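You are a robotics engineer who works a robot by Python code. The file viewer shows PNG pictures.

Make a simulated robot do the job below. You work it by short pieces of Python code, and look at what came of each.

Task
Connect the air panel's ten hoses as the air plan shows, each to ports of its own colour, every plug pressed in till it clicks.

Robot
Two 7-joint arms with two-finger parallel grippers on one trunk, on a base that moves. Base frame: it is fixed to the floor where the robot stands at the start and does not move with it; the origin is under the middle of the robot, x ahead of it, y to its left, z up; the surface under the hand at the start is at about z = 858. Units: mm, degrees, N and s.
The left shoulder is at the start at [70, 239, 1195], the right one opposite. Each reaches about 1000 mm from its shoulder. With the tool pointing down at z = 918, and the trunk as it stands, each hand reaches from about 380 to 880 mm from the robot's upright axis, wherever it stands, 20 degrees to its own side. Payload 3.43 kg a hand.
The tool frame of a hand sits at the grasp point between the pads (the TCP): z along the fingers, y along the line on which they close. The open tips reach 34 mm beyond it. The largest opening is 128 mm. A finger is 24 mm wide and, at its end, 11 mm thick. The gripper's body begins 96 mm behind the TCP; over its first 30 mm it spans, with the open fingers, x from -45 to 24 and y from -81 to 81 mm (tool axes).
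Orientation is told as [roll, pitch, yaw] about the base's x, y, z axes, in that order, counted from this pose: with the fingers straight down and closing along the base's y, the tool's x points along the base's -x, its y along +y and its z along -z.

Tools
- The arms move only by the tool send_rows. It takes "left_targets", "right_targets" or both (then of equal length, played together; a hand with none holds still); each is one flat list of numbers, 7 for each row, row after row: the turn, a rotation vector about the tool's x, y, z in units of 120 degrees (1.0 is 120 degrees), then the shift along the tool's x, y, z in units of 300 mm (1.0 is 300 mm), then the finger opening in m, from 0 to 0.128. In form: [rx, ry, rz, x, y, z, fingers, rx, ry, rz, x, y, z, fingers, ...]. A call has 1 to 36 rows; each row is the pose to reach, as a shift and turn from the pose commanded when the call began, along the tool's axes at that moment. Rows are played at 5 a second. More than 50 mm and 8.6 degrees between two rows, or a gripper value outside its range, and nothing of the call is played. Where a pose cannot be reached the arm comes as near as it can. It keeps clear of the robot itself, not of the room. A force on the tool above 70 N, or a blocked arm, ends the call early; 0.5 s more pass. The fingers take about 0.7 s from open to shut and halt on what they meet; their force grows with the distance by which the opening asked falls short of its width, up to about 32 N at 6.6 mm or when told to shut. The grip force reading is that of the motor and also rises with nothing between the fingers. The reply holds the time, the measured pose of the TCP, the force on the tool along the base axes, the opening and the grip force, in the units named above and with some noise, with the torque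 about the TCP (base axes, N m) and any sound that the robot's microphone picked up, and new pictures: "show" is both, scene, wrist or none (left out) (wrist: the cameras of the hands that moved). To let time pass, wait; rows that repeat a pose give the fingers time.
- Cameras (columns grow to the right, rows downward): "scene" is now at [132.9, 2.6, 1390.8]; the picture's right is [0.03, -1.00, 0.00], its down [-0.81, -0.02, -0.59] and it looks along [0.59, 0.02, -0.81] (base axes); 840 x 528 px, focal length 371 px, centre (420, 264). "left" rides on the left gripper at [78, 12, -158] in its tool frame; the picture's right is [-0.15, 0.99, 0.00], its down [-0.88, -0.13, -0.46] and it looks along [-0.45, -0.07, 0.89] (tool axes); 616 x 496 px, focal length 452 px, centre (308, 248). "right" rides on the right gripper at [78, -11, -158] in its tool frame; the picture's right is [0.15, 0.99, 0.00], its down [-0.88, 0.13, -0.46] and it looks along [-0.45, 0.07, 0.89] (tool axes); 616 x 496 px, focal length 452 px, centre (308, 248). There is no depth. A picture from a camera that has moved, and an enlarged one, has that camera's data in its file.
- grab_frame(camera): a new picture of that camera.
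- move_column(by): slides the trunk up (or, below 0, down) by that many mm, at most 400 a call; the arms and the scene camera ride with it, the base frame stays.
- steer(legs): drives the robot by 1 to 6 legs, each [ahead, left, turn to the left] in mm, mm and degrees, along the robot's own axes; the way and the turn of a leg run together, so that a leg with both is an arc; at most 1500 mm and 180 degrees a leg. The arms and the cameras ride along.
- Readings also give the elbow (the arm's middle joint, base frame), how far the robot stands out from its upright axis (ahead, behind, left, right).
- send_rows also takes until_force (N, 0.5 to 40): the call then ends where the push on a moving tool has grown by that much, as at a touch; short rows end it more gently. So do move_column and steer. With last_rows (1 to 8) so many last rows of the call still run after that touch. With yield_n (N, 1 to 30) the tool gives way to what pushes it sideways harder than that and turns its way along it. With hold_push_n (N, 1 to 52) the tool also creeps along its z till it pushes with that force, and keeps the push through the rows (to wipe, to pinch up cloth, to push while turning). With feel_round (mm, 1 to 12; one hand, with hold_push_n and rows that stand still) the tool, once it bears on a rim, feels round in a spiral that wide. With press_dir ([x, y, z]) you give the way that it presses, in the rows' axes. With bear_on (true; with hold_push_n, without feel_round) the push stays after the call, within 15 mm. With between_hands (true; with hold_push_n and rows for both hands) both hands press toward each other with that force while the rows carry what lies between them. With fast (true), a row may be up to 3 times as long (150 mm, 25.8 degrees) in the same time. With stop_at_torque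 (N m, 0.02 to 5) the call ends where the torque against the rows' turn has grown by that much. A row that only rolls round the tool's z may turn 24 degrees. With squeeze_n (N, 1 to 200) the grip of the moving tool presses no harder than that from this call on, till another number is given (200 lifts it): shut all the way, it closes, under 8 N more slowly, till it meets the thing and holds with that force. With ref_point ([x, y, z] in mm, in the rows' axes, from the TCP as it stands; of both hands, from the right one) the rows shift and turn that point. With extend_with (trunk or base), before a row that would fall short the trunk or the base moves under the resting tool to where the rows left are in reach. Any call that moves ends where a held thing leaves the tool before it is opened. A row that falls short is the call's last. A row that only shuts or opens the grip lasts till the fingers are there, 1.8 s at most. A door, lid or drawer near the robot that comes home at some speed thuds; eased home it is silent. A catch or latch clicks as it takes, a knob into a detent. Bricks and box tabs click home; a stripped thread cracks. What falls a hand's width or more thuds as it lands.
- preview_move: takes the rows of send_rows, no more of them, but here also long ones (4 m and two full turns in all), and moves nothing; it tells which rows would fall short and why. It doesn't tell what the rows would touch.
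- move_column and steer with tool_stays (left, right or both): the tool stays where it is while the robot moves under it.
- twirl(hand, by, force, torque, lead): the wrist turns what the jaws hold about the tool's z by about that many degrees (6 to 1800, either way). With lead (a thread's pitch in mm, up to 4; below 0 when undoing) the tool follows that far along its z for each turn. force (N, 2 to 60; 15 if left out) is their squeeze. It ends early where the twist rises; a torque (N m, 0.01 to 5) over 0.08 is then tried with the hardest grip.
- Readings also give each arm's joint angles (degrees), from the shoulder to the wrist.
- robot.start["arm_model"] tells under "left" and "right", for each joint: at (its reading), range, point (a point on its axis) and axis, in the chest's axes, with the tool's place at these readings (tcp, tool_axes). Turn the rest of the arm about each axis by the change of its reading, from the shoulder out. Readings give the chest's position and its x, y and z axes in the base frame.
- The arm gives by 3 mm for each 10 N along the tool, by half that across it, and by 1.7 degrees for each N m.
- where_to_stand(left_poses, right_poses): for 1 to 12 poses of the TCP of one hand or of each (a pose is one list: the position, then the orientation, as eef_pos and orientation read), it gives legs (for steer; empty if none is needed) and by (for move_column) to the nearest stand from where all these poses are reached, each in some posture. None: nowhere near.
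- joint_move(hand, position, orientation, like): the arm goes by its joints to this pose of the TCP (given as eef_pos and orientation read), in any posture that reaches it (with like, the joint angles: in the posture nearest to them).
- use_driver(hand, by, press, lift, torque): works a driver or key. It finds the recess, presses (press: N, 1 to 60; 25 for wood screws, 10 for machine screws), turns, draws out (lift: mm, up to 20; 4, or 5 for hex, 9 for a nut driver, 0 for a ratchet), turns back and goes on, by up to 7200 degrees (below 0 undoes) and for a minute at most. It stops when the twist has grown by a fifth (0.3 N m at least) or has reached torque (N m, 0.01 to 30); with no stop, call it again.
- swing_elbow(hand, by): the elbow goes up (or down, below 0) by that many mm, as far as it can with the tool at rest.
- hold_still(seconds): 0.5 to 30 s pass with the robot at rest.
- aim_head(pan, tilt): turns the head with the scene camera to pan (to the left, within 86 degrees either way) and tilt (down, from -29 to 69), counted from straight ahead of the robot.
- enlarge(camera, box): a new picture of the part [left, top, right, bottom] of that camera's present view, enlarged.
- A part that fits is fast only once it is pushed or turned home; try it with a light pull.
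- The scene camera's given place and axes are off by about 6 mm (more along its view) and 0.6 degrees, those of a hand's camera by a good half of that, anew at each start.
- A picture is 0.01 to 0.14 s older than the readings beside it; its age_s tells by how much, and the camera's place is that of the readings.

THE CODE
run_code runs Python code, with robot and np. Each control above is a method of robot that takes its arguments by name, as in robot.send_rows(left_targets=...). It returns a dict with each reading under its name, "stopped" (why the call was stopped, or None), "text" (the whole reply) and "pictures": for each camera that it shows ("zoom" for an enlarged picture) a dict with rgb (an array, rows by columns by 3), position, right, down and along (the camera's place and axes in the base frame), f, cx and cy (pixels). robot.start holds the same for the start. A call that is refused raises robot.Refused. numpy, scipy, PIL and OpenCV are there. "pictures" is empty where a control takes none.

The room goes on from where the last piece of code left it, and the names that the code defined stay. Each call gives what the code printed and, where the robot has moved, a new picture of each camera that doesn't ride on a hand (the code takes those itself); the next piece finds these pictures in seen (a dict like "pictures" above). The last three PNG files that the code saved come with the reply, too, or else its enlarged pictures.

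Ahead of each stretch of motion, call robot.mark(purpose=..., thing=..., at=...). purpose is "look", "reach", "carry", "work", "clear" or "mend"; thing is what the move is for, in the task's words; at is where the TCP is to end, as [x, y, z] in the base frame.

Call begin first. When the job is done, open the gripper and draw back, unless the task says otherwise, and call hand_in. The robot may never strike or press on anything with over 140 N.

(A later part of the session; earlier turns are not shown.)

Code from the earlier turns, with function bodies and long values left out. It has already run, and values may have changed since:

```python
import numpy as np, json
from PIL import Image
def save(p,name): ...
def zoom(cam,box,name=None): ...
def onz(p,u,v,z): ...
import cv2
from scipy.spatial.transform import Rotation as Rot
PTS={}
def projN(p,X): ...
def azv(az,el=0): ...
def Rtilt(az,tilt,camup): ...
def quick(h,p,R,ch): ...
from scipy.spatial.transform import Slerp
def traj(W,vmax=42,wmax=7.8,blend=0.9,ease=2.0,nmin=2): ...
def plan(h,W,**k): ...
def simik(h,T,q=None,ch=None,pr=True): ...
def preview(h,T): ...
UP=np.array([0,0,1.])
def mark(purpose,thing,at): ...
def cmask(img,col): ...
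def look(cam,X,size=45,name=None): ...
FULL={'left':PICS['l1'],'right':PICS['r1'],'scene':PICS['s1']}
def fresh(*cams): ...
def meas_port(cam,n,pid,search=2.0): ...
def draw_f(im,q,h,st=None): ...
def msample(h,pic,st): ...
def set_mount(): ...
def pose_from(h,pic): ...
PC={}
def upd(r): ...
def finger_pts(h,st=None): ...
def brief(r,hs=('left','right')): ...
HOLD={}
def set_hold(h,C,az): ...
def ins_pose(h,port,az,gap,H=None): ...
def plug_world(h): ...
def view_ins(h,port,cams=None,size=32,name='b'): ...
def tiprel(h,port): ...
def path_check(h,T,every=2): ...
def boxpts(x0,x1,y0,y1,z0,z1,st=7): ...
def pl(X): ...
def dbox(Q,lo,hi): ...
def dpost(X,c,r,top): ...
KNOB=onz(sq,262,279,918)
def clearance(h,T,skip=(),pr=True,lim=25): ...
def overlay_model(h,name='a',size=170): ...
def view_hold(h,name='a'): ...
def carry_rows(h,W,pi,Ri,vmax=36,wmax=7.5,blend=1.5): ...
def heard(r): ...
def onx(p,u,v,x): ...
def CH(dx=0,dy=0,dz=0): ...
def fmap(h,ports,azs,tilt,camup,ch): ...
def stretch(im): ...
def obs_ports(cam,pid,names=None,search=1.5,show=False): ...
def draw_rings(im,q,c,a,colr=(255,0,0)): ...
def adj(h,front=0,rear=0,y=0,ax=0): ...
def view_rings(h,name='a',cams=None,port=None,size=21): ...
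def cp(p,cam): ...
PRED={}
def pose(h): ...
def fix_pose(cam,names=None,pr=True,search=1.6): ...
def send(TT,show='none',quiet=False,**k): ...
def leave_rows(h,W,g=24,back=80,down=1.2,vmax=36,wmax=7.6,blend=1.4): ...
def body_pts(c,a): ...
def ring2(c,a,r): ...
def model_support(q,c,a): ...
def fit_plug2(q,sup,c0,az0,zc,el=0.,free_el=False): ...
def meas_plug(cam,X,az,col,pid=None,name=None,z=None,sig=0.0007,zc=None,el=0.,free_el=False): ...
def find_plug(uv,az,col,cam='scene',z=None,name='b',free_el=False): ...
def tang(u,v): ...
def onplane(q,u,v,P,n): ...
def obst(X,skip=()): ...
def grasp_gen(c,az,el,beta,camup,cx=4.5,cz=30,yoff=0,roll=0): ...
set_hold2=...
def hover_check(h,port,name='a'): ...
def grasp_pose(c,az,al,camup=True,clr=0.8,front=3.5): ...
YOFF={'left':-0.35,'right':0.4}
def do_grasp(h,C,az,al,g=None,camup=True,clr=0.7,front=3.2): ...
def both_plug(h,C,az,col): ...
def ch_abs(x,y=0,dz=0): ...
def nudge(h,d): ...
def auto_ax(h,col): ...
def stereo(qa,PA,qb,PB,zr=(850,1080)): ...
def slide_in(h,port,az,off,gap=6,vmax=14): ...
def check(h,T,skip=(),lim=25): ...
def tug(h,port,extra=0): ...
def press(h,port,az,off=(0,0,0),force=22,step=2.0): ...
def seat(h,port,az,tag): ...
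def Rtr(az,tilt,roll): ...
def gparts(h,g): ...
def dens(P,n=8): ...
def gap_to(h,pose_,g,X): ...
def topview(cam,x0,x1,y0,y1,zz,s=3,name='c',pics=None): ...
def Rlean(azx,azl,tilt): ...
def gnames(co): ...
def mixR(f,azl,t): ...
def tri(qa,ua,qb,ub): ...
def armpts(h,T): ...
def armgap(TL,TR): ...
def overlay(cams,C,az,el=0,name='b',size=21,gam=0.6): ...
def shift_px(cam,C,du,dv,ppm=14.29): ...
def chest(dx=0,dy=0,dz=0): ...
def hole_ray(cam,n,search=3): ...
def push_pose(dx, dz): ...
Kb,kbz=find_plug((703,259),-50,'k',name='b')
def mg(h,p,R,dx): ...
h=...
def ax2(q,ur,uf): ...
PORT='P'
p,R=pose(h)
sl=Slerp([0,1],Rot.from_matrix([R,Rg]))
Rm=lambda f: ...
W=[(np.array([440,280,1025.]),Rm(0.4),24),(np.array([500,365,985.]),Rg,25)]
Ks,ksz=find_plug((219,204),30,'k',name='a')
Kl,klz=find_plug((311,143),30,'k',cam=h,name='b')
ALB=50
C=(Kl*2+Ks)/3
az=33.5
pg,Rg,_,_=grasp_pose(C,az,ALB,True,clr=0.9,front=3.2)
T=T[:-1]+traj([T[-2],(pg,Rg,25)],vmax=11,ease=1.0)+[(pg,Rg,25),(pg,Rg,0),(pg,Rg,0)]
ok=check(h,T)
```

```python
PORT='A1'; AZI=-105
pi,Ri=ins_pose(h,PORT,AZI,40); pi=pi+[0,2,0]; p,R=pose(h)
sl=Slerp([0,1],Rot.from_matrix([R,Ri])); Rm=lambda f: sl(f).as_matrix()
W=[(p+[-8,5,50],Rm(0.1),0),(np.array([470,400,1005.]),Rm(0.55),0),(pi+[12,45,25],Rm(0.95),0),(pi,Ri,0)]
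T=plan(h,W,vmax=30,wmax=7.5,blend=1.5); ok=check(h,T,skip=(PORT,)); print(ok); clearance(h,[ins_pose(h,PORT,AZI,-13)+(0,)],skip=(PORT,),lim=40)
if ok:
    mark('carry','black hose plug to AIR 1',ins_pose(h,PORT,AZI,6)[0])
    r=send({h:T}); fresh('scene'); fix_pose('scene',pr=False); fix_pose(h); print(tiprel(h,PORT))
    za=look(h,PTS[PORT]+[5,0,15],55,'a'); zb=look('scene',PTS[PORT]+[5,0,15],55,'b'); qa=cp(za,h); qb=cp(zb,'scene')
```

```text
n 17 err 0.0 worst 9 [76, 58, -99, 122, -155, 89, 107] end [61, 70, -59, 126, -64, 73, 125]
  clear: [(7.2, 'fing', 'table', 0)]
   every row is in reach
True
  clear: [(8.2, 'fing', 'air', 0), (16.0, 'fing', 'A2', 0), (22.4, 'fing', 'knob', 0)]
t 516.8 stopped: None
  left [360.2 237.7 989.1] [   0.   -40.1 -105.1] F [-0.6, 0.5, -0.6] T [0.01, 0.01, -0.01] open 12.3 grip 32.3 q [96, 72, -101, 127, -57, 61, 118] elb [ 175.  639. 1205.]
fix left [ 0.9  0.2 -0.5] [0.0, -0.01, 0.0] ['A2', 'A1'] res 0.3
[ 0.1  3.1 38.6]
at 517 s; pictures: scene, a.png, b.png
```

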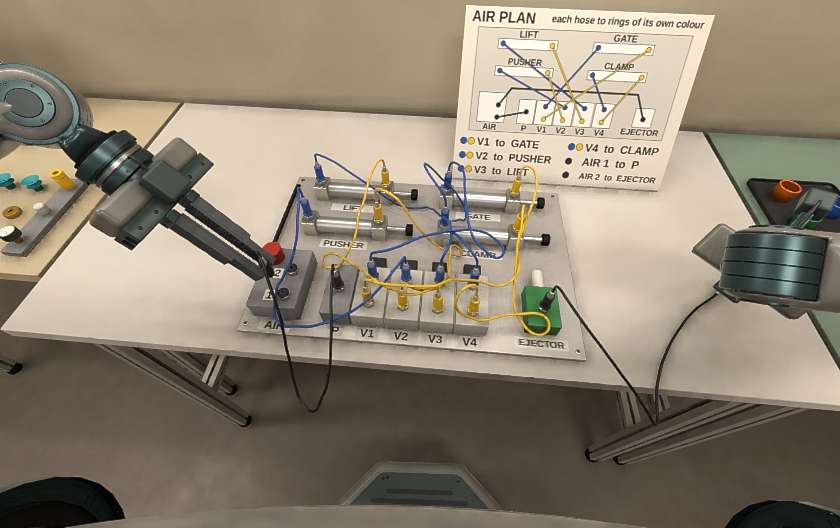

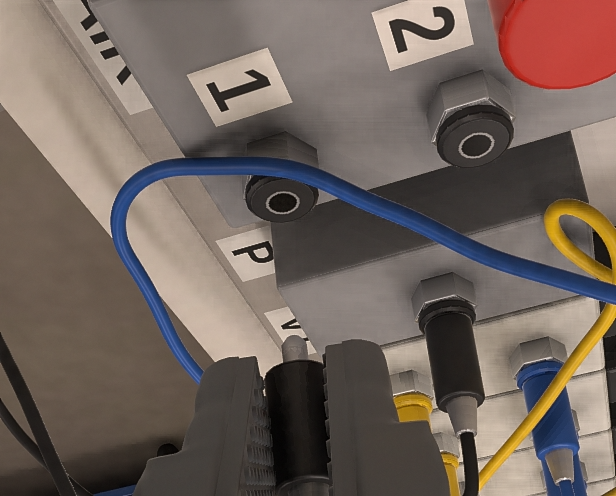

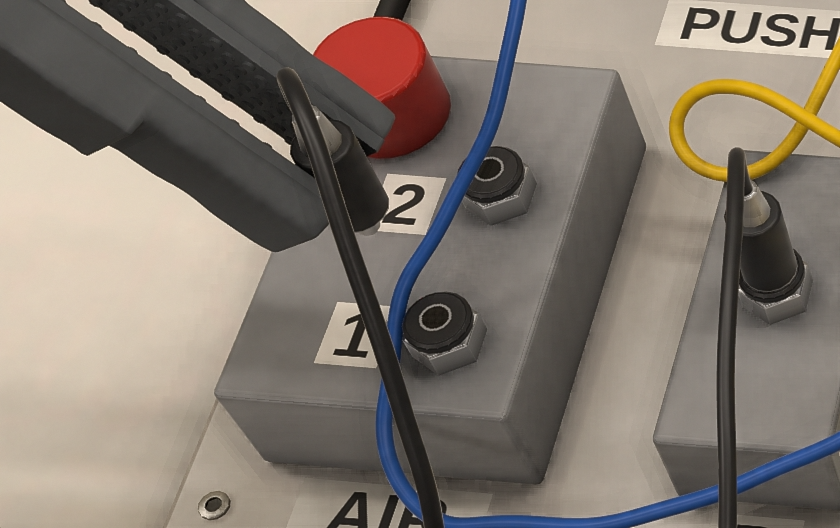

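```python
HB3b=stereo(qb,[(510,50),(500,105),(482,145),(462,188),(440,228),(415,266),(400,300),(394,340),(388,380),(384,430)],qa,[(119,225),(125,195),(150,174),(190,165),(240,165),(280,167),(320,180),(370,202),(420,225),(470,250),(520,268),(570,283),(615,294)],zr=(880,990))
print((HB3b-PTS['A1']).round(1).tolist()); print((HB3b-PTS['A2']).round(0).tolist())
print([gap_to(h,ins_pose(h,PORT,AZI,g),12.5,dens(HB3b))['fing'] for g in (20,6,0,-9)])
```

```text
(510, 50) [412.1 196.  940.5] miss px 0.6
(500, 105) [400.6 198.  932.8] miss px 1.2
(482, 145) [391.6 201.8 928. ] miss px 1.1
(462, 188) [382.9 206.6 921.6] miss px 1.3
(440, 228) [374.6 211.8 915.8] miss px 0.5
(415, 266) [366.2 217.4 911.2] miss px 0.5
(400, 300) [358.8 220.7 906.9] miss px 0.6
(394, 340) [350.1 221.5 902.1] miss px 1.1
(388, 380) [340.9 221.8 898.3] miss px 1.1
(384, 430) [329.  221.  894.6] miss px 0.6
[[57.9, -14.8, 33.8], [46.4, -12.7, 26.1], [37.4, -8.9, 21.3], [28.7, -4.1, 14.9], [20.4, 1.1, 9.2], [12.0, 6.7, 4.5], [4.6, 9.9, 0.2], [-4.1, 10.7, -4.6], [-13.3, 11.1, -8.4], [-25.2, 10.2, -12.1]]
[[13.0, -12.0, 34.0], [2.0, -10.0, 26.0], [-7.0, -6.0, 21.0], [-16.0, -1.0, 15.0], [-24.0, 4.0, 9.0], [-33.0, 10.0, 4.0], [-40.0, 13.0, 0.0], [-49.0, 14.0, -5.0], [-58.0, 14.0, -8.0], [-70.0, 13.0, -12.0]]
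[19.9, 8.8, 4.4, -2.1]
at 517 s; pictures: none, as the robot has not moved
```

```python
T=slide_in(h,PORT,AZI,(0,0),gap=6); ok=check(h,T,skip=(PORT,))
if ok:
    mark('carry','black hose plug to AIR 1',T[-1][0])
    r=send({h:T}); hover_check(h,PORT)
```

```text
n 5 err 0.0 worst 18 [95, 72, -101, 126, -58, 61, 118] end [90, 71, -101, 125, -60, 59, 117]
  clear: [(22.5, 'fing', 'A2', 3)]
   every row is in reach
t 518.8 stopped: None
  left [360.5 234.9 955.9] [  -0.   -40.1 -104.9] F [-0.6, -0.5, 0.4] T [-0.01, 0.0, 0.02] open 12.3 grip 31.8 q [92, 72, -103, 126, -60, 58, 117] elb [ 182.  635. 1193.]
fix left [ 1.   0.6 -0. ] [0.0, -0.02, -0.01] ['A2', 'A1', 'scrNL'] res 1.4
tip - port [0.4 0.5 6. ]
px/mm 14.285714285714286
at 519 s; pictures: scene, a.png
```

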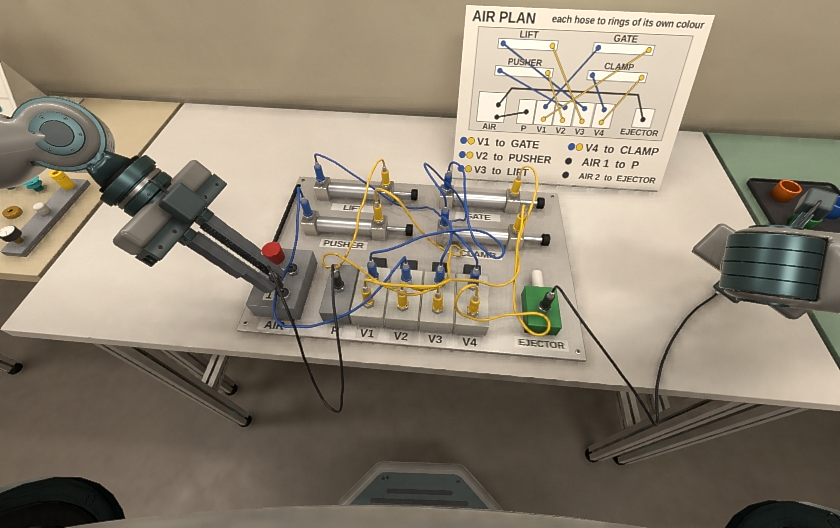

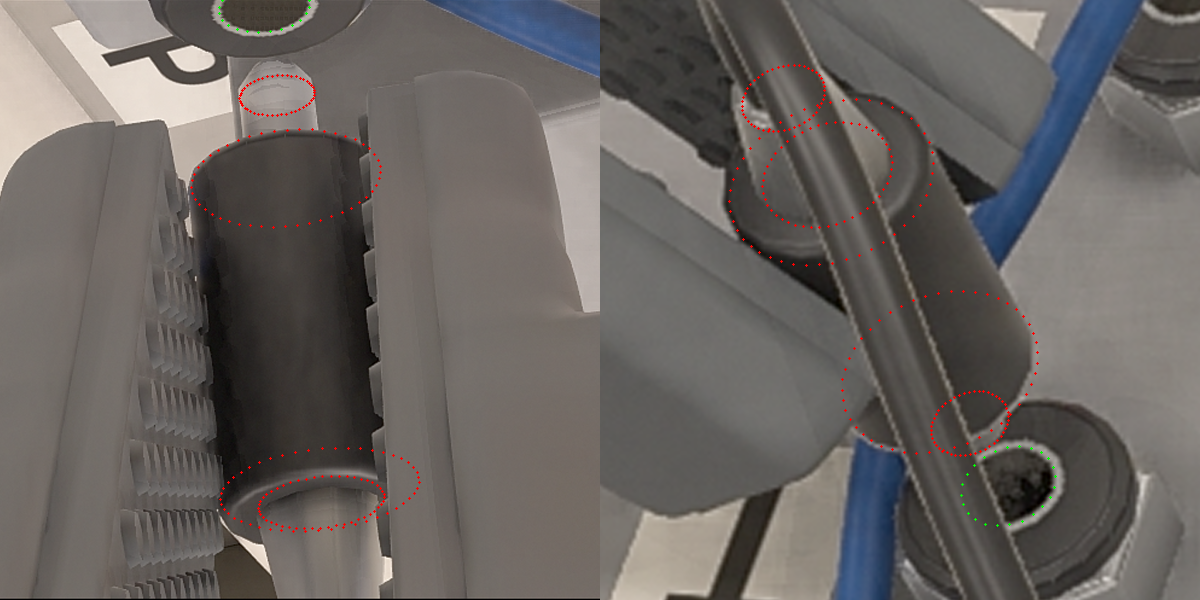

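```python
adj(h,front=0.2,rear=0.3,ax=-0.2)
mark('work','black hose plug into AIR 1',ins_pose(h,PORT,AZI,-9)[0])
ok=seat(h,PORT,AZI,'K1f'); print(ok)
fresh('scene'); fix_pose('scene',pr=False); view_rings(h,'a',size=28)
PC.pop('right',None); PRED.pop('right',None); print(pose('right')[0]); overlay(['right'],Kb,kbz,size=30)
```

```text
t 522.1 stopped: stopped in row 14 (left hand): the force on the tool changed by as much as was asked; the commanded pose now lies on the row's line, as far along as the tool got
  left [360.1 234.8 940.4] [  -0.3  -40.7 -104.9] F [0.2, 0.2, 1.1] T [-0.11, 0.05, -0.01] open 12.3 grip 31.8 q [90, 71, -103, 126, -61, 56, 115] elb [ 185.  635. 1184.]
  >> heard: snap
tip - port [-1.2 -0.3 -9.1] ['heard: snap']
tug: mean force [0.16, -1.71, -4.17] rise 0.3 []
True
px/mm 10.714285714285714
[ 403.  -483.4  915.3]
at 523 s; pictures: scene, a.png, b.png
```

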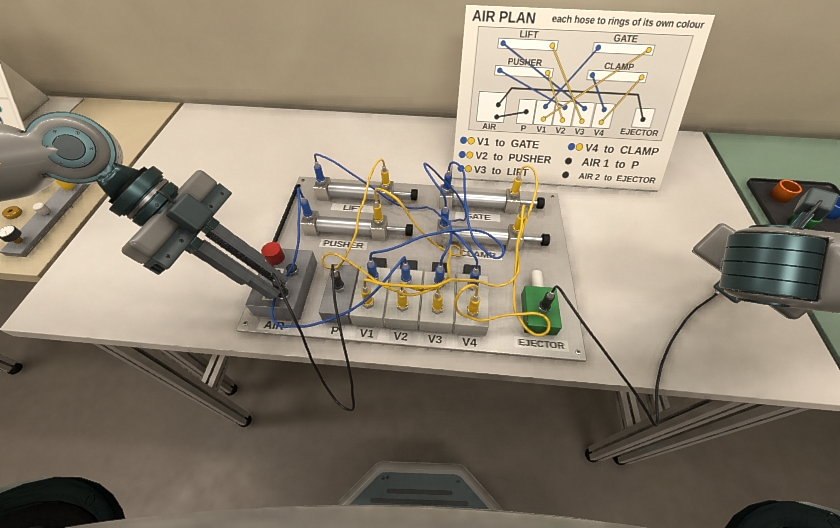

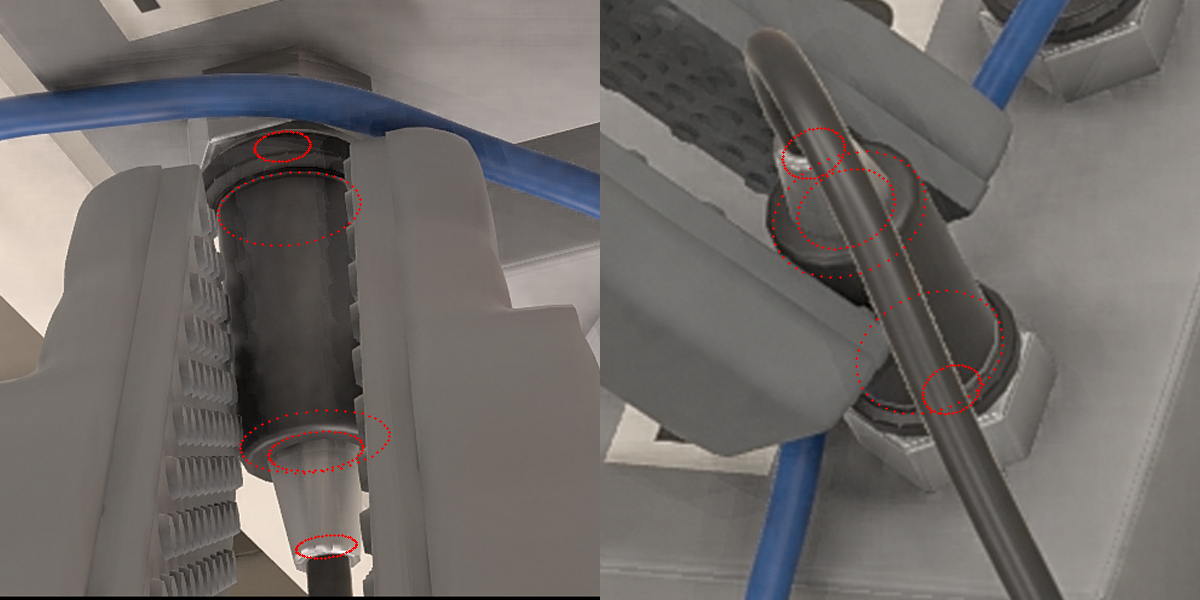

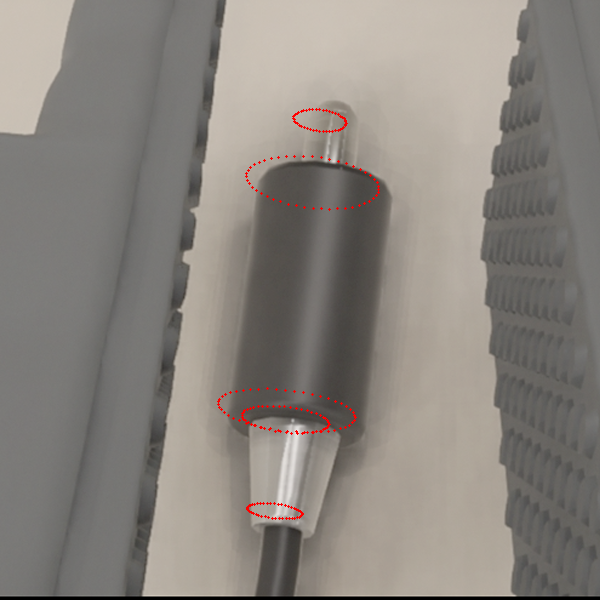

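```python
Kb2=shift_px('right',Kb,13,6,ppm=10); print(Kb2)
ALK=47
pg,Rg,_,_=grasp_pose(Kb2,kbz,ALK,True,clr=0.8,front=3.2)
TR=plan('right',[(pg+10*UP,Rg,25),(pg,Rg,25)],vmax=16,ease=1.5,blend=0.4)+[(pg,Rg,25),(pg,Rg,0),(pg,Rg,0)]
p,R=pose('left'); TL=leave_rows('left',[(p-R[:,2]*150+[0,25,0],R,24)],g=21,back=80,down=0.8)
okl=check('left',TL,skip=('A1',)); okr=check('right',TR); print(okl,okr)
if okl and okr:
    mark('reach','black hose plug',pg)
    r=send({'left':TL,'right':TR}); h='right'
    print('target',pg); set_hold2(h,Kb2,azv(kbz),pg,pose(h)[1]); adj(h,y=YOFF[h]); auto_ax(h,'k'); view_rings(h,'c',cams=[h])
    fresh('scene'); fix_pose('scene',pr=False); fix_pose('left')
    X=PTS['A2']+[45,0,25]; za=look('left',X,85,'a'); zb=look('scene',X,70,'b'); qa=cp(za,'left'); qb=cp(zb,'scene')
```

```text
[ 413.4 -497.9  856.1]
n 9 err 0.0 worst 19 [88, 71, -101, 125, -62, 57, 116] end [96, 80, -91, 112, -49, 82, 107]
  clear: [(11.3, 'fing', 'air', 0), (12.7, 'fing', 'A2', 0), (22.4, 'fing', 'knob', 0)]
   every row is in reach
n 7 err 0.1 worst 3 [83, 73, -109, 141, -151, 103, 124] end [78, 72, -109, 139, -154, 101, 126]
  clear: [(1.0, 'fing', 'table', 4)]
   every row is in reach
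True True
t 527.0 stopped: None
  left [ 384.5  354.5 1058. ] [   0.2  -40.3 -104.9] F [-0.5, -0.9, -0.5] T [0.0, 0.02, 0.02] open 23.0 grip 0.0 q [99, 80, -93, 113, -48, 82, 107] elb [ 120.  654. 1211.]
  right [ 401.9 -482.9  881.9] [ -0.2  46.8 127.5] F [0.0, 0.0, 0.5] T [0.01, 0.0, 0.0] open 12.7 grip 31.7 q [80, 73, -111, 140, -154, 101, 126] elb [ 165. -641. 1158.]
target [ 401.8 -482.8  882.1]
hold [-5.91, 0.0, 31.68] angle 43.2
axial offset 0.60 [0.6 0.6 0.6 0.6 0.6]
px/mm 14.285714285714286
fix left [ 1.3  0.6 -0.8] [0.02, -0.04, 0.0] ['A2', 'scrNL'] res 1.2
at 527 s; pictures: scene, c.png, a.png, b.png
```

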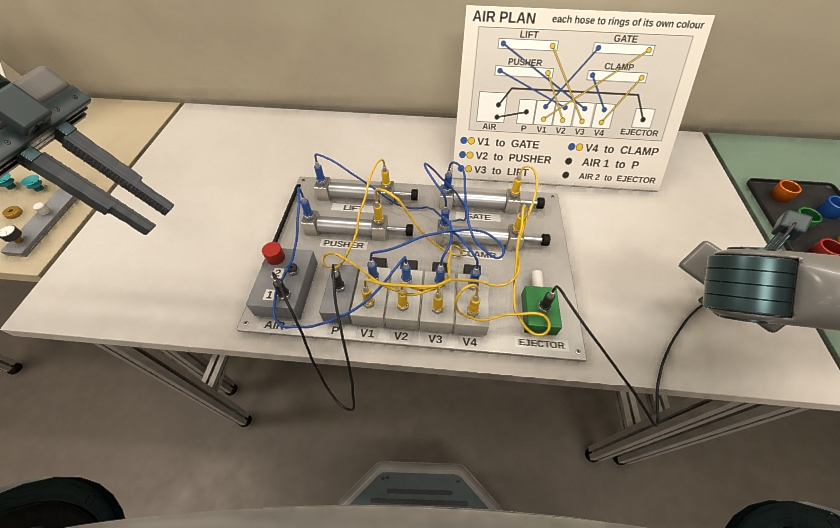

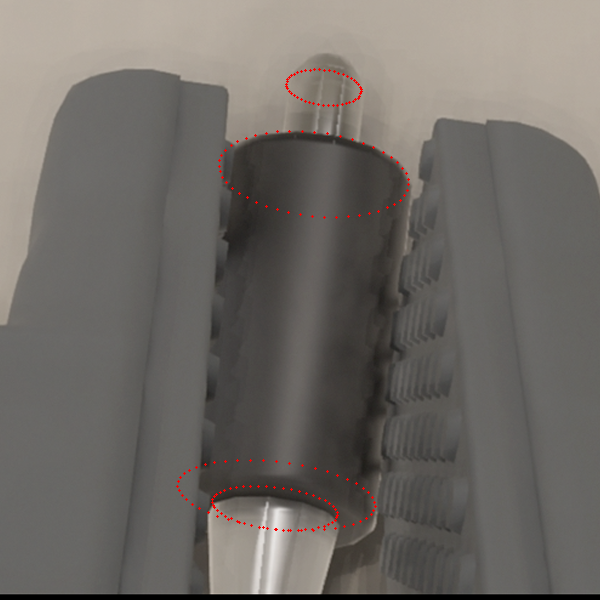

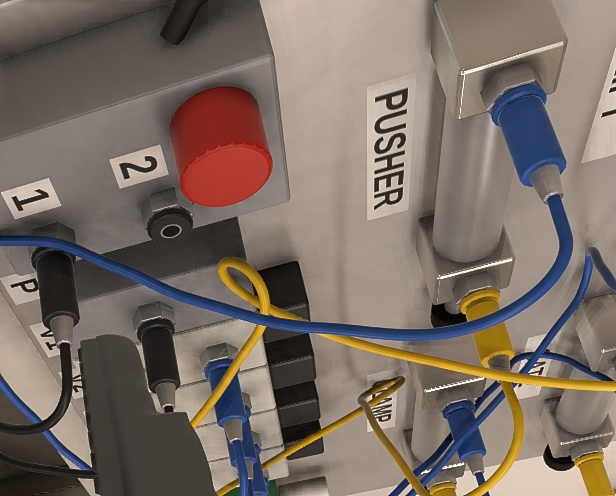

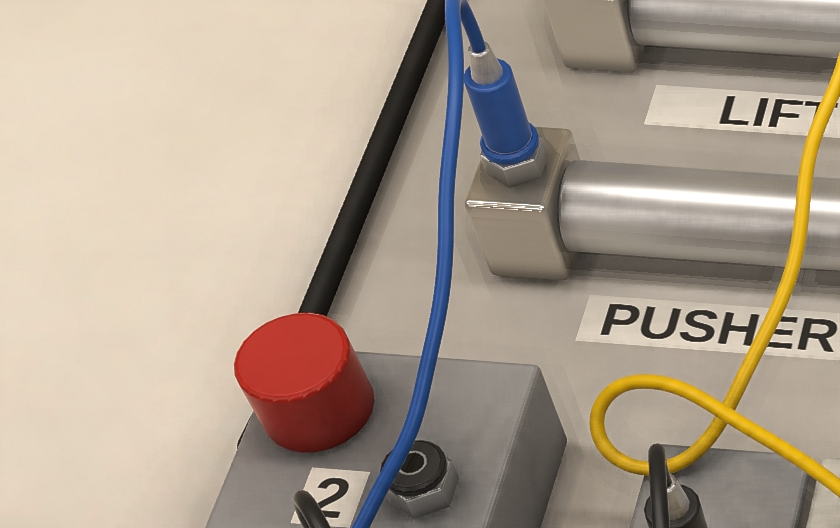

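```python
PAw=[(30,241),(70,248),(110,265),(150,284),(190,299),(240,314),(300,326),(360,332),(420,334),(480,325),(520,303),(550,275),(566,240)]
HB3c=stereo(qb,[(362,520),(380,485),(400,452),(418,410),(432,350),(443,280),(447,200),(452,120),(456,50),(453,5)],qa,PAw,zr=(895,990))
HB3=dens(np.vstack([HB3b[5:8][::-1],HB3c[1:]])); print((HB3c-PTS['A2']).round(0).tolist())
Kc,e=tri(qa,(226,173),qb,(292,357)); print('knob top',Kc,e,'r',np.linalg.norm(onz(qa,271,165,Kc[2])-onz(qa,181,181,Kc[2]))/2,KNOB)
Y1p=stereo(qb,[(760,345),(790,270),(805,190),(820,110)],qa,[(270,308),(320,338),(400,357),(480,371),(560,382),(615,387)],zr=(895,990))
for az in (125,140,150,160,170):
    pi_,Ri_=ins_pose('right','A2',az,-9); b=quick('right',pi_,Ri_,None)
    print(az,None if b is None else (round(b[0]),b[1].round().astype(int).tolist()),'B3',gap_to('right',(pi_,Ri_),12.5,HB3),'Y1',gap_to('right',(pi_,Ri_),12.5,dens(Y1p)))
    clearance('right',[ins_pose('right','A2',az,-11)+(20,)],skip=('A2',),lim=30)
```

```text
(362, 520) [374.9 212.5 915.7] miss px 0.6
(380, 485) [382.4 208.3 920.6] miss px 0.1
(400, 452) [389.8 203.7 924.9] miss px 0.4
(418, 410) [399.1 199.7 930.4] miss px 1.0
(432, 350) [412.  196.8 938.7] miss px 0.4
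(443, 280) [427.6 195.  947.7] miss px 0.8
(447, 200) [446.2 195.5 957.4] miss px 0.8
(452, 120) [466.1 196.3 965.9] miss px 0.4
(456, 50) [486.2 198.2 971.1] miss px 0.7
(453, 5) [507.9 205.  966.4] miss px 0.2
[[-24.0, 5.0, 9.0], [-17.0, 0.0, 14.0], [-9.0, -4.0, 18.0], [0.0, -8.0, 24.0], [13.0, -11.0, 32.0], [29.0, -13.0, 41.0], [47.0, -12.0, 51.0], [67.0, -12.0, 59.0], [87.0, -10.0, 64.0], [109.0, -3.0, 60.0]]
knob top [424.6 242.8 917.5] 0.35613081246534345 r 14.501766032926689 [424.  242.8 918. ]
(760, 345) [436.6 120.5 912.2] miss px 0.3
(790, 270) [454.7 113.3 922.4] miss px 0.5
(805, 190) [474.1 110.2 933.1] miss px 0.1
(820, 110) [494.6 107.3 943. ] miss px 0.5
125 (32, [78, 9, -87, 92, -69, 61, 129]) B3 {'fing': -4.1, 'hous': 50.5, 'block': 75.4, 'cam': 135.7} Y1 {'fing': 55.3, 'hous': 56.0, 'block': 101.4, 'cam': 68.6}
  clear: [(2.4, 'fing', 'knob', 0), (9.0, 'fing', 'air', 0), (12.4, 'fing', 'archP', 0), (13.2, 'cam', 'archPUSHy', 0), (15.5, 'body', 'archV1b', 0), (18.3, 'fing', 'archA1', 0), (19.2, 'fing', 'A1', 0)]
140 (26, [79, 3, -88, 80, -61, 72, 110]) B3 {'fing': -8.0, 'hous': 35.5, 'block': 63.9, 'cam': 112.7} Y1 {'fing': 53.2, 'hous': 56.3, 'block': 101.6, 'cam': 69.8}
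  clear: [(3.0, 'fing', 'knob', 0), (9.0, 'fing', 'air', 0), (16.4, 'body', 'archPUSHb', 0), (18.1, 'cam', 'archLIFTy', 0), (18.3, 'cam', 'archPUSHy', 0), (22.2, 'fing', 'archA1', 0), (22.6, 'fing', 'archP', 0), (23.7, 'fing', 'A1', 0)]
150 (22, [80, -1, -88, 72, -57, 80, 99]) B3 {'fing': -7.6, 'hous': 29.2, 'block': 58.9, 'cam': 98.6} Y1 {'fing': 54.8, 'hous': 54.0, 'block': 100.8, 'cam': 81.1}
  clear: [(2.9, 'fing', 'knob', 0), (9.0, 'fing', 'air', 0), (11.9, 'body', 'archPUSHb', 0), (16.2, 'cam', 'archLIFTy', 0), (21.9, 'fing', 'archPUSHb', 0), (24.8, 'fing', 'archA1', 0), (26.9, 'fing', 'archP', 0), (27.3, 'fing', 'A1', 0)]
160 (17, [82, -6, -92, 64, -53, 87, 87]) B3 {'fing': -2.5, 'hous': 26.4, 'block': 57.5, 'cam': 89.2} Y1 {'fing': 58.1, 'hous': 50.9, 'block': 103.2, 'cam': 99.3}
  clear: [(1.5, 'fing', 'knob', 0), (9.0, 'fing', 'air', 0), (11.6, 'body', 'archPUSHb', 0), (17.4, 'fing', 'archPUSHb', 0), (21.2, 'cam', 'archLIFTb', 0), (26.9, 'fing', 'archA1', 0), (29.1, 'body', 'archPUSHy', 0)]
170 (11, [84, -12, -95, 54, -51, 94, 76]) B3 {'fing': -2.9, 'hous': 25.4, 'block': 57.7, 'cam': 85.7} Y1 {'fing': 62.6, 'hous': 51.1, 'block': 108.9, 'cam': 120.9}
  clear: [(-1.1, 'fing', 'knob', 0), (8.0, 'cam', 'archLIFTb', 0), (9.0, 'fing', 'air', 0), (12.4, 'body', 'archPUSHb', 0), (19.1, 'fing', 'archPUSHb', 0), (28.2, 'fing', 'archA1', 0)]
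at 527 s; pictures: none, as the robot has not moved
```

```python
h='right'; PORT='A2'; AZI=157; OFF=azv(AZI-90)*25
pi,Ri=ins_pose(h,PORT,AZI,68); pi=pi+OFF*0.9; p,R=pose(h)
sl=Slerp([0,1],Rot.from_matrix([R,Ri])); Rm=lambda f: sl(f).as_matrix()
W=[(p+[10,5,45],Rm(0.12),0),(np.array([440,-420,1040.]),Rm(0.5),0),(np.array([440,-200,1210.]),Rm(0.82),0),(np.array([430,50,1190.]),Rm(0.97),0),(pi+[0,-25,55],Ri,0),(pi,Ri,0)]
T=plan(h,W,vmax=34,wmax=7.5,blend=2.0,ease=2.5); ok=check(h,T,skip=(PORT,)); print(ok)
print([int(np.linalg.norm(t[0]+t[1]@(HOLD[h]['c']-22*HOLD[h]['a'])-PTS['EJ']-UP*35)) for t in T])
pl_,Rl_=pose('left'); print(armgap([(pl_,Rl_,0)],T)[-8:])
if ok:
    mark('carry','black hose plug to AIR 2',ins_pose(h,PORT,AZI,6)[0])
    r=send({h:T}); fresh('scene'); fix_pose('scene',pr=False); fix_pose(h); print(tiprel(h,PORT))
    X=PTS['A2']+[20,0,35]; za=look(h,X,70,'a'); zb=look('scene',X,75,'b'); qa=cp(za,h); qb=cp(zb,'scene')
    for nm,q_,z_ in (('a',qa,za),('b',qb,zb)):
        im=z_['rgb'].copy()
        for u in projN(q_,HB3[::4]): cv2.circle(im,(int(u[0]),int(u[1])),2,(255,0,0),-1)
        Image.fromarray(im).save(nm+'.png')
```

```text
n 32 err 0.1 worst 5 [67, 74, -94, 139, -153, 102, 120] end [91, -8, -94, 62, -44, 86, 90]
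  clear: [(6.2, 'fing', 'table', 0)]
   every row is in reach
True
[312, 306, 295, 283, 272, 264, 257, 249, 238, 230, 226, 229, 236, 248, 263, 274, 279, 283, 289, 300, 314, 330, 346, 357, 364, 372, 383, 397, 408, 415, 419, 421]
[258, 226, 195, 166, 141, 126, 121, 121]
t 534.5 stopped: None
  right [ 432.7  219.1 1014.7] [  0.6 -43.  156.6] F [-0.4, 0.5, 0.7] T [0.01, -0.01, -0.03] open 12.7 grip 32.1 q [91, -7, -93, 63, -45, 86, 91] elb [ 436. -152. 1205.]
fix right [0.2 1.  0. ] [0.01, -0.0, -0.0] ['A2'] res 0.5
[ 9.8 21.7 66.7]
at 535 s; pictures: scene, a.png, b.png
```

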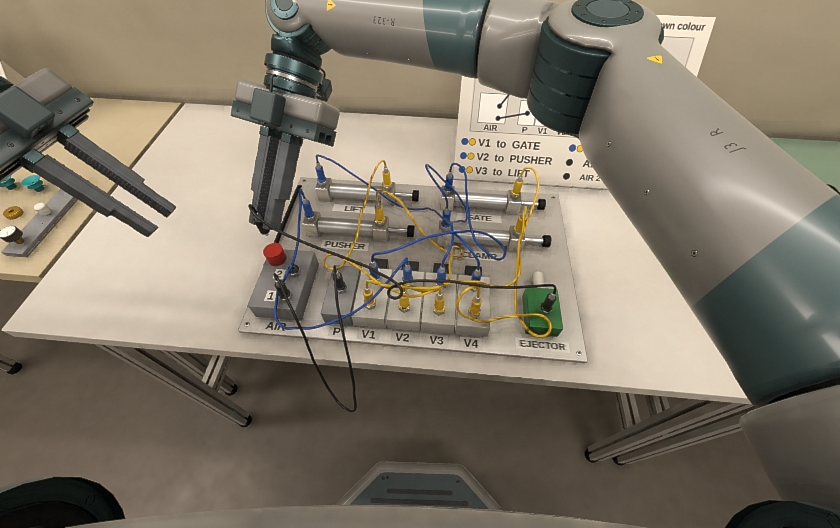

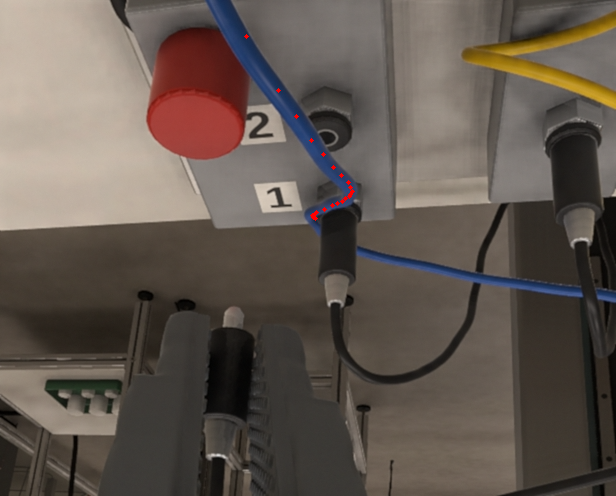

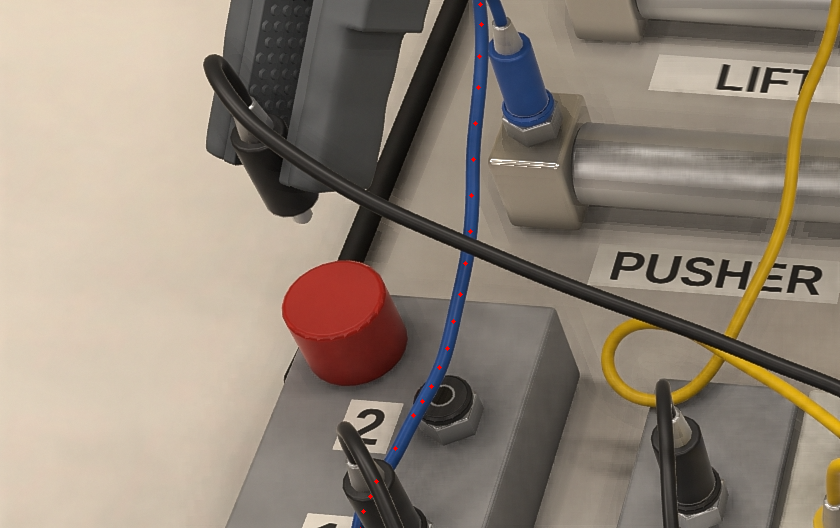

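```python
pi,Ri=ins_pose(h,PORT,AZI,5); o=azv(AZI-90)*24+azv(AZI)*6
W=[(pi+o+UP*40,Ri,0),(pi+o+UP*4.5,Ri,0),(pi+o*0.35+UP*2,Ri,0),(pi,Ri,0)]
T=plan(h,W,vmax=12,ease=1.5,blend=0.5)+[(pi,Ri,0)]
th=np.linspace(0,2*np.pi,40); KP=np.vstack([Kc+np.c_[np.cos(th),np.sin(th),0*th]*r_ for r_ in (14.5,10,5)])
def plug_gap(t,X):
    c=t[0]+t[1]@HOLD[h]['c']; d=X-c; rad=np.hypot(d[:,0],d[:,1])
    f=lambda r_,z0,z1: np.hypot(np.maximum(rad-r_,0),np.maximum(np.maximum(z0-d[:,2],d[:,2]-z1),0)).min()
    return round(float(min(f(6.75,-12.65,12.65),f(2.7,-21.65,0))),1)
for t in T: print((t[0]-pi).round(0),'B3',gap_to(h,t[:2],12.5,HB3)['fing'],'knob',gap_to(h,t[:2],12.5,KP)['fing'],plug_gap(t,KP))
simik(h,T); print(preview(h,T))
z=zoom('scene',[340,250,460,330],'a')
```

```text
[ 9. 22. 58.] B3 37.5 knob 60.5 52.4
[ 6. 23. 48.] B3 31.3 knob 50.8 42.9
[ 4. 24. 38.] B3 24.6 knob 40.1 32.6
[ 4. 24. 27.] B3 17.7 knob 29.0 21.8
[ 4. 24. 15.] B3 12.6 knob 17.9 11.8
[ 4. 23.  5.] B3 4.9 knob 7.6 7.5
[ 2. 13.  3.] B3 -1.7 knob 5.2 12.0
[1. 4. 1.] B3 -4.6 knob 6.9 19.2
[-0. -0.  0.] B3 -1.7 knob 9.9 22.2
[0. 0. 0.] B3 -1.7 knob 9.9 22.2
n 10 err 0.0 worst 15 [87, -8, -95, 62, -47, 84, 89] end [86, -4, -97, 67, -47, 81, 89]
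every row is in reach
at 535 s; pictures: scene, a.png
```

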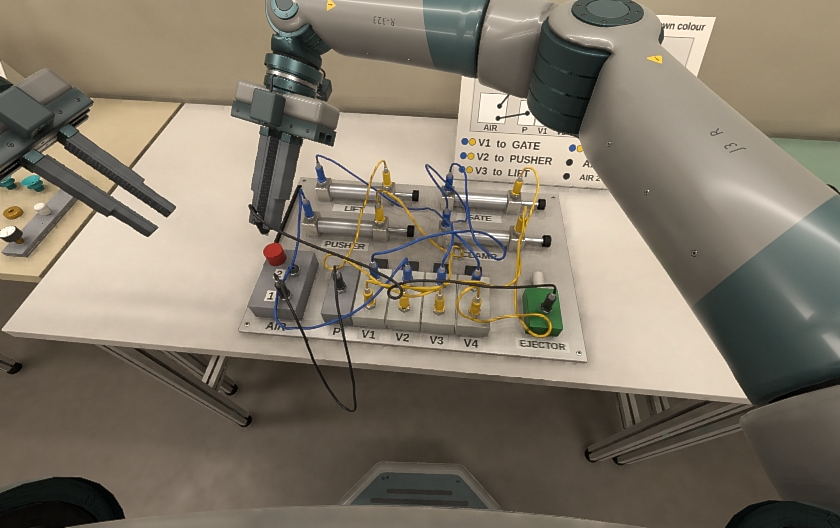

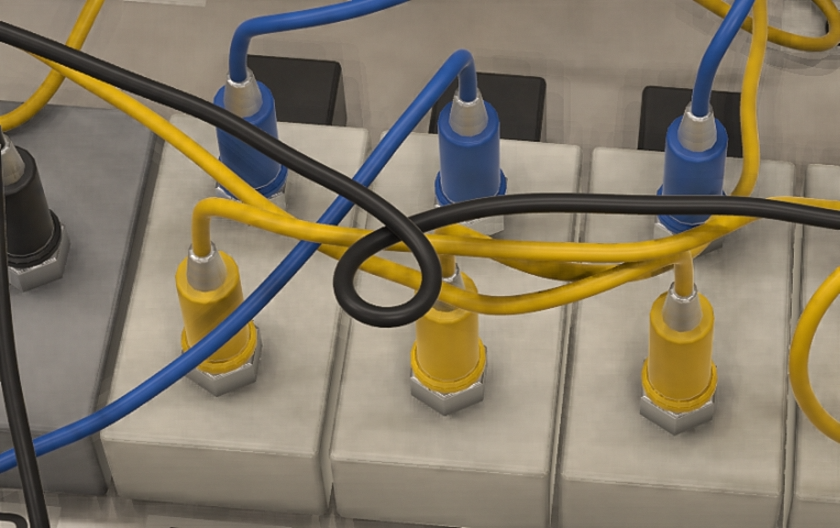

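```python
W=[(pi+o+UP*40,Ri,0),(pi+o+UP*5.5,Ri,0),(pi+o*0.3+UP*4,Ri,0),(pi,Ri,0)]
T=plan(h,W,vmax=11,ease=1.5,blend=0.5)+[(pi,Ri,0)]
print([gap_to(h,t[:2],12.5,KP)['fing'] for t in T])
mark('carry','black hose plug to AIR 2',pi)
r=send({h:T}); hover_check(h,PORT); zb=look('scene',PTS['A2']+[10,0,20],55,'b')
PC.pop('left',None); pose('left'); za=look('left',PTS['A2']+[10,0,15],45,'c')
```

```text
[61.0, 52.4, 43.1, 33.4, 23.6, 13.9, 7.6, 6.8, 7.9, 9.9, 9.9]
t 537.1 stopped: None
  right [423.  197.2 953. ] [  0.  -43.2 157. ] F [0.0, 0.7, 0.0] T [-0.01, 0.03, -0.03] open 12.7 grip 32.0 q [86, -4, -96, 69, -48, 81, 90] elb [ 437. -183. 1170.]
no fix right
tip - port [-0.2 -0.9  5. ]
px/mm 14.285714285714286
at 537 s; pictures: scene, a.png, b.png, c.png
```

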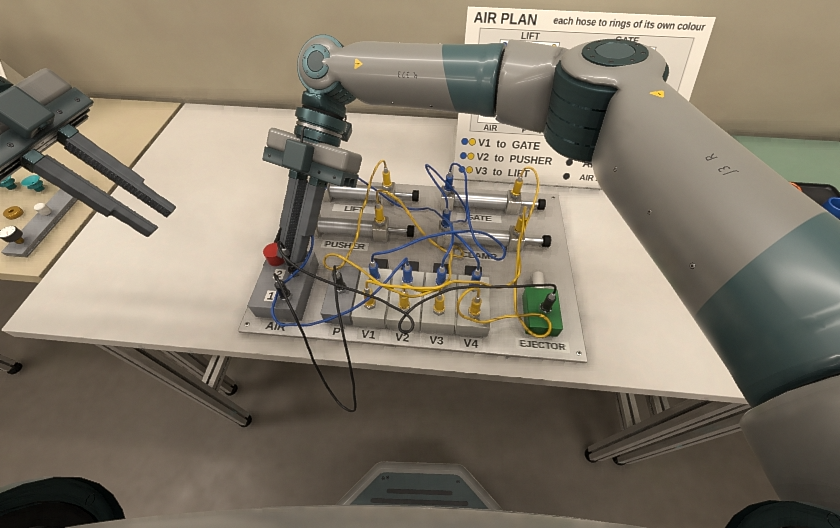

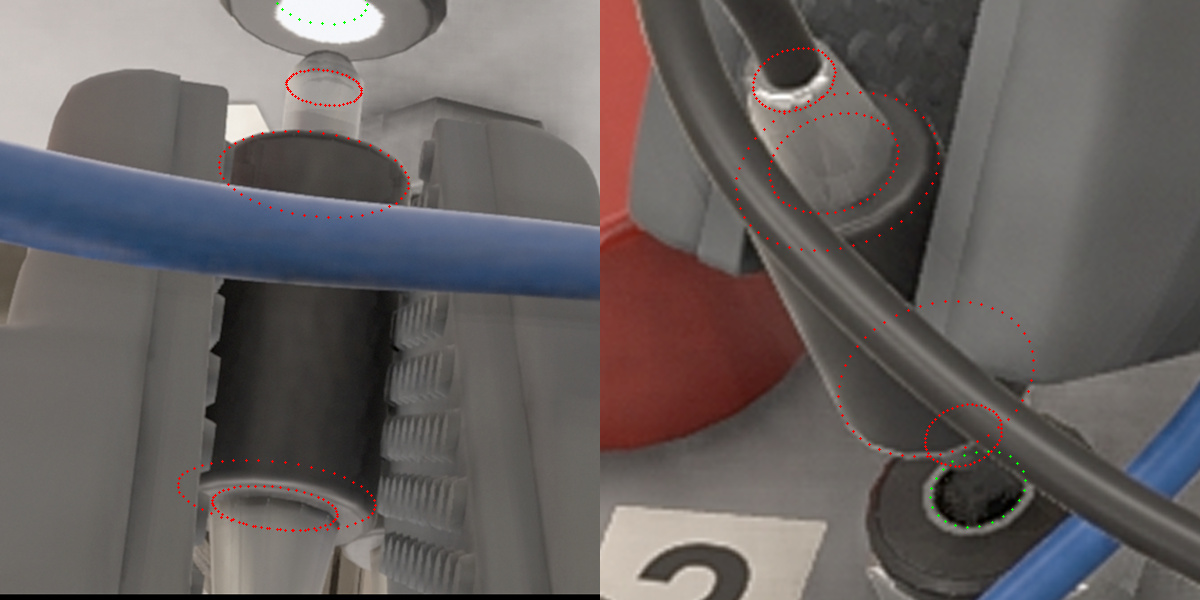

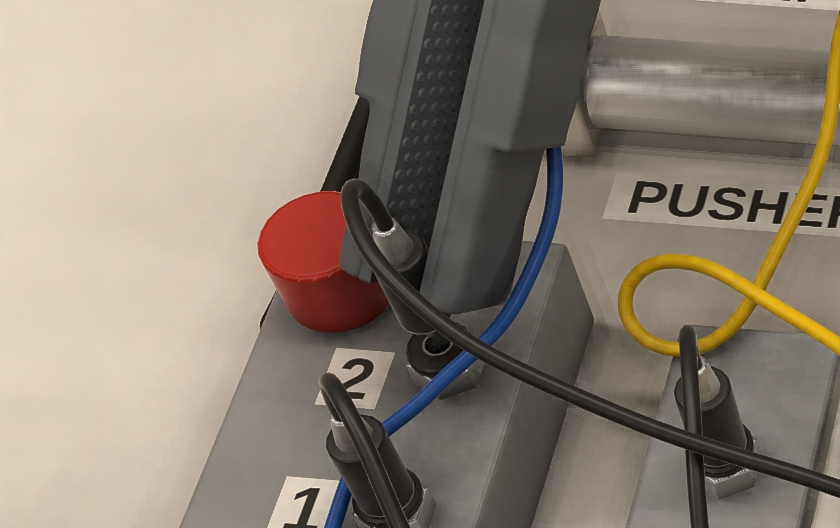

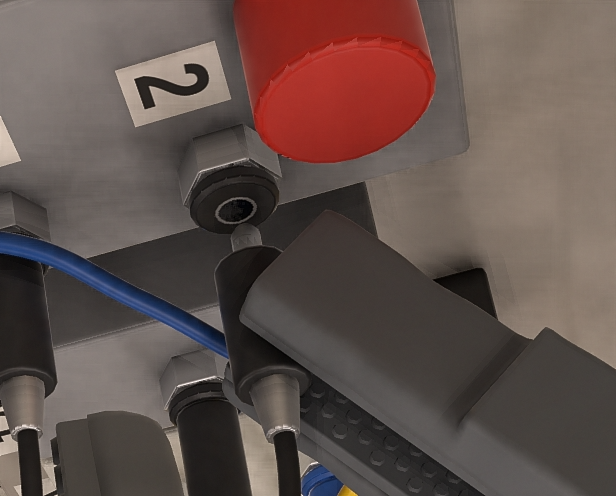

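```python
fix_pose('left',names=['A2'],search=3)
nudge(h,azv(67)*0.45-azv(157)*0.3+[0,0,-0.7]); print(tiprel(h,PORT))
view_rings(h,'a',cams=['right','scene','left'],port=PORT,size=26)
```

```text
fix left [ 1.3  0.6 -1. ] [0.03, -0.02, 0.02] ['A2'] res 0.8
[ 0.3 -0.6  4.3]
px/mm 11.538461538461538
at 537 s; pictures: a.png
```

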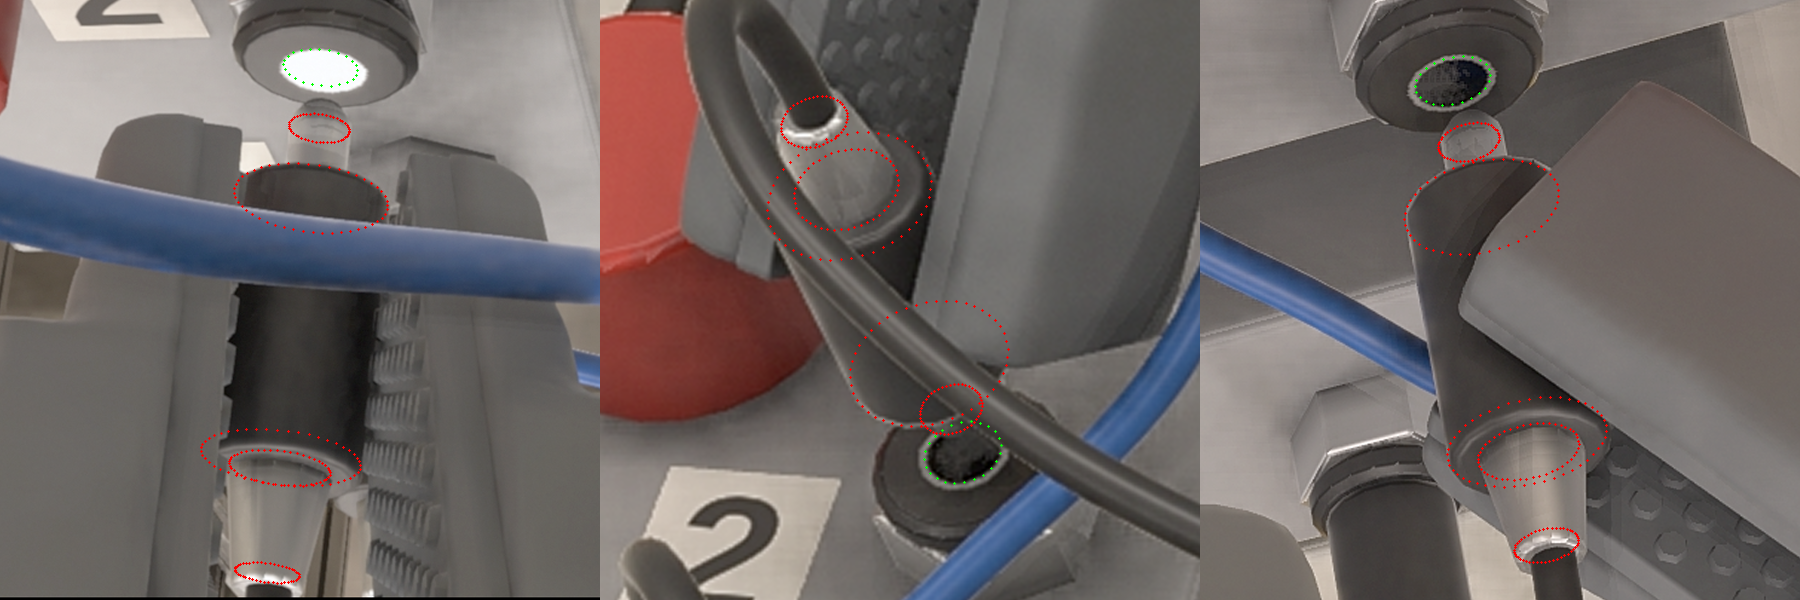

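```python
nudge(h,[0.2,0.1,0])
mark('work','black hose plug into AIR 2',ins_pose(h,PORT,AZI,-9)[0])
ok=seat(h,PORT,AZI,'K2b'); print(ok)
fresh('scene'); fix_pose('scene',pr=False); PC.pop('left',None); pose('left')
za=look('left',PTS['A2']+[15,0,20],65,'a'); zb=look('scene',PTS['A2']+[10,0,20],55,'b')
```

```text
t 540.3 stopped: stopped in row 14 (right hand): the force on the tool changed by as much as was asked; the commanded pose now lies on the row's line, as far along as the tool got
  right [423.  197.5 938.5] [ -0.1 -43.7 157.4] F [0.7, -1.7, 2.6] T [0.01, 0.02, 0.03] open 12.7 grip 31.8 q [85, -4, -96, 68, -48, 81, 88] elb [ 437. -175. 1156.]
  >> heard: snap
tip - port [-0.5 -0.5 -9.3] ['heard: snap']
tug: mean force [0.2, -1.03, -4.57] rise -0.5 []
True
at 541 s; pictures: scene, a.png, b.png
```

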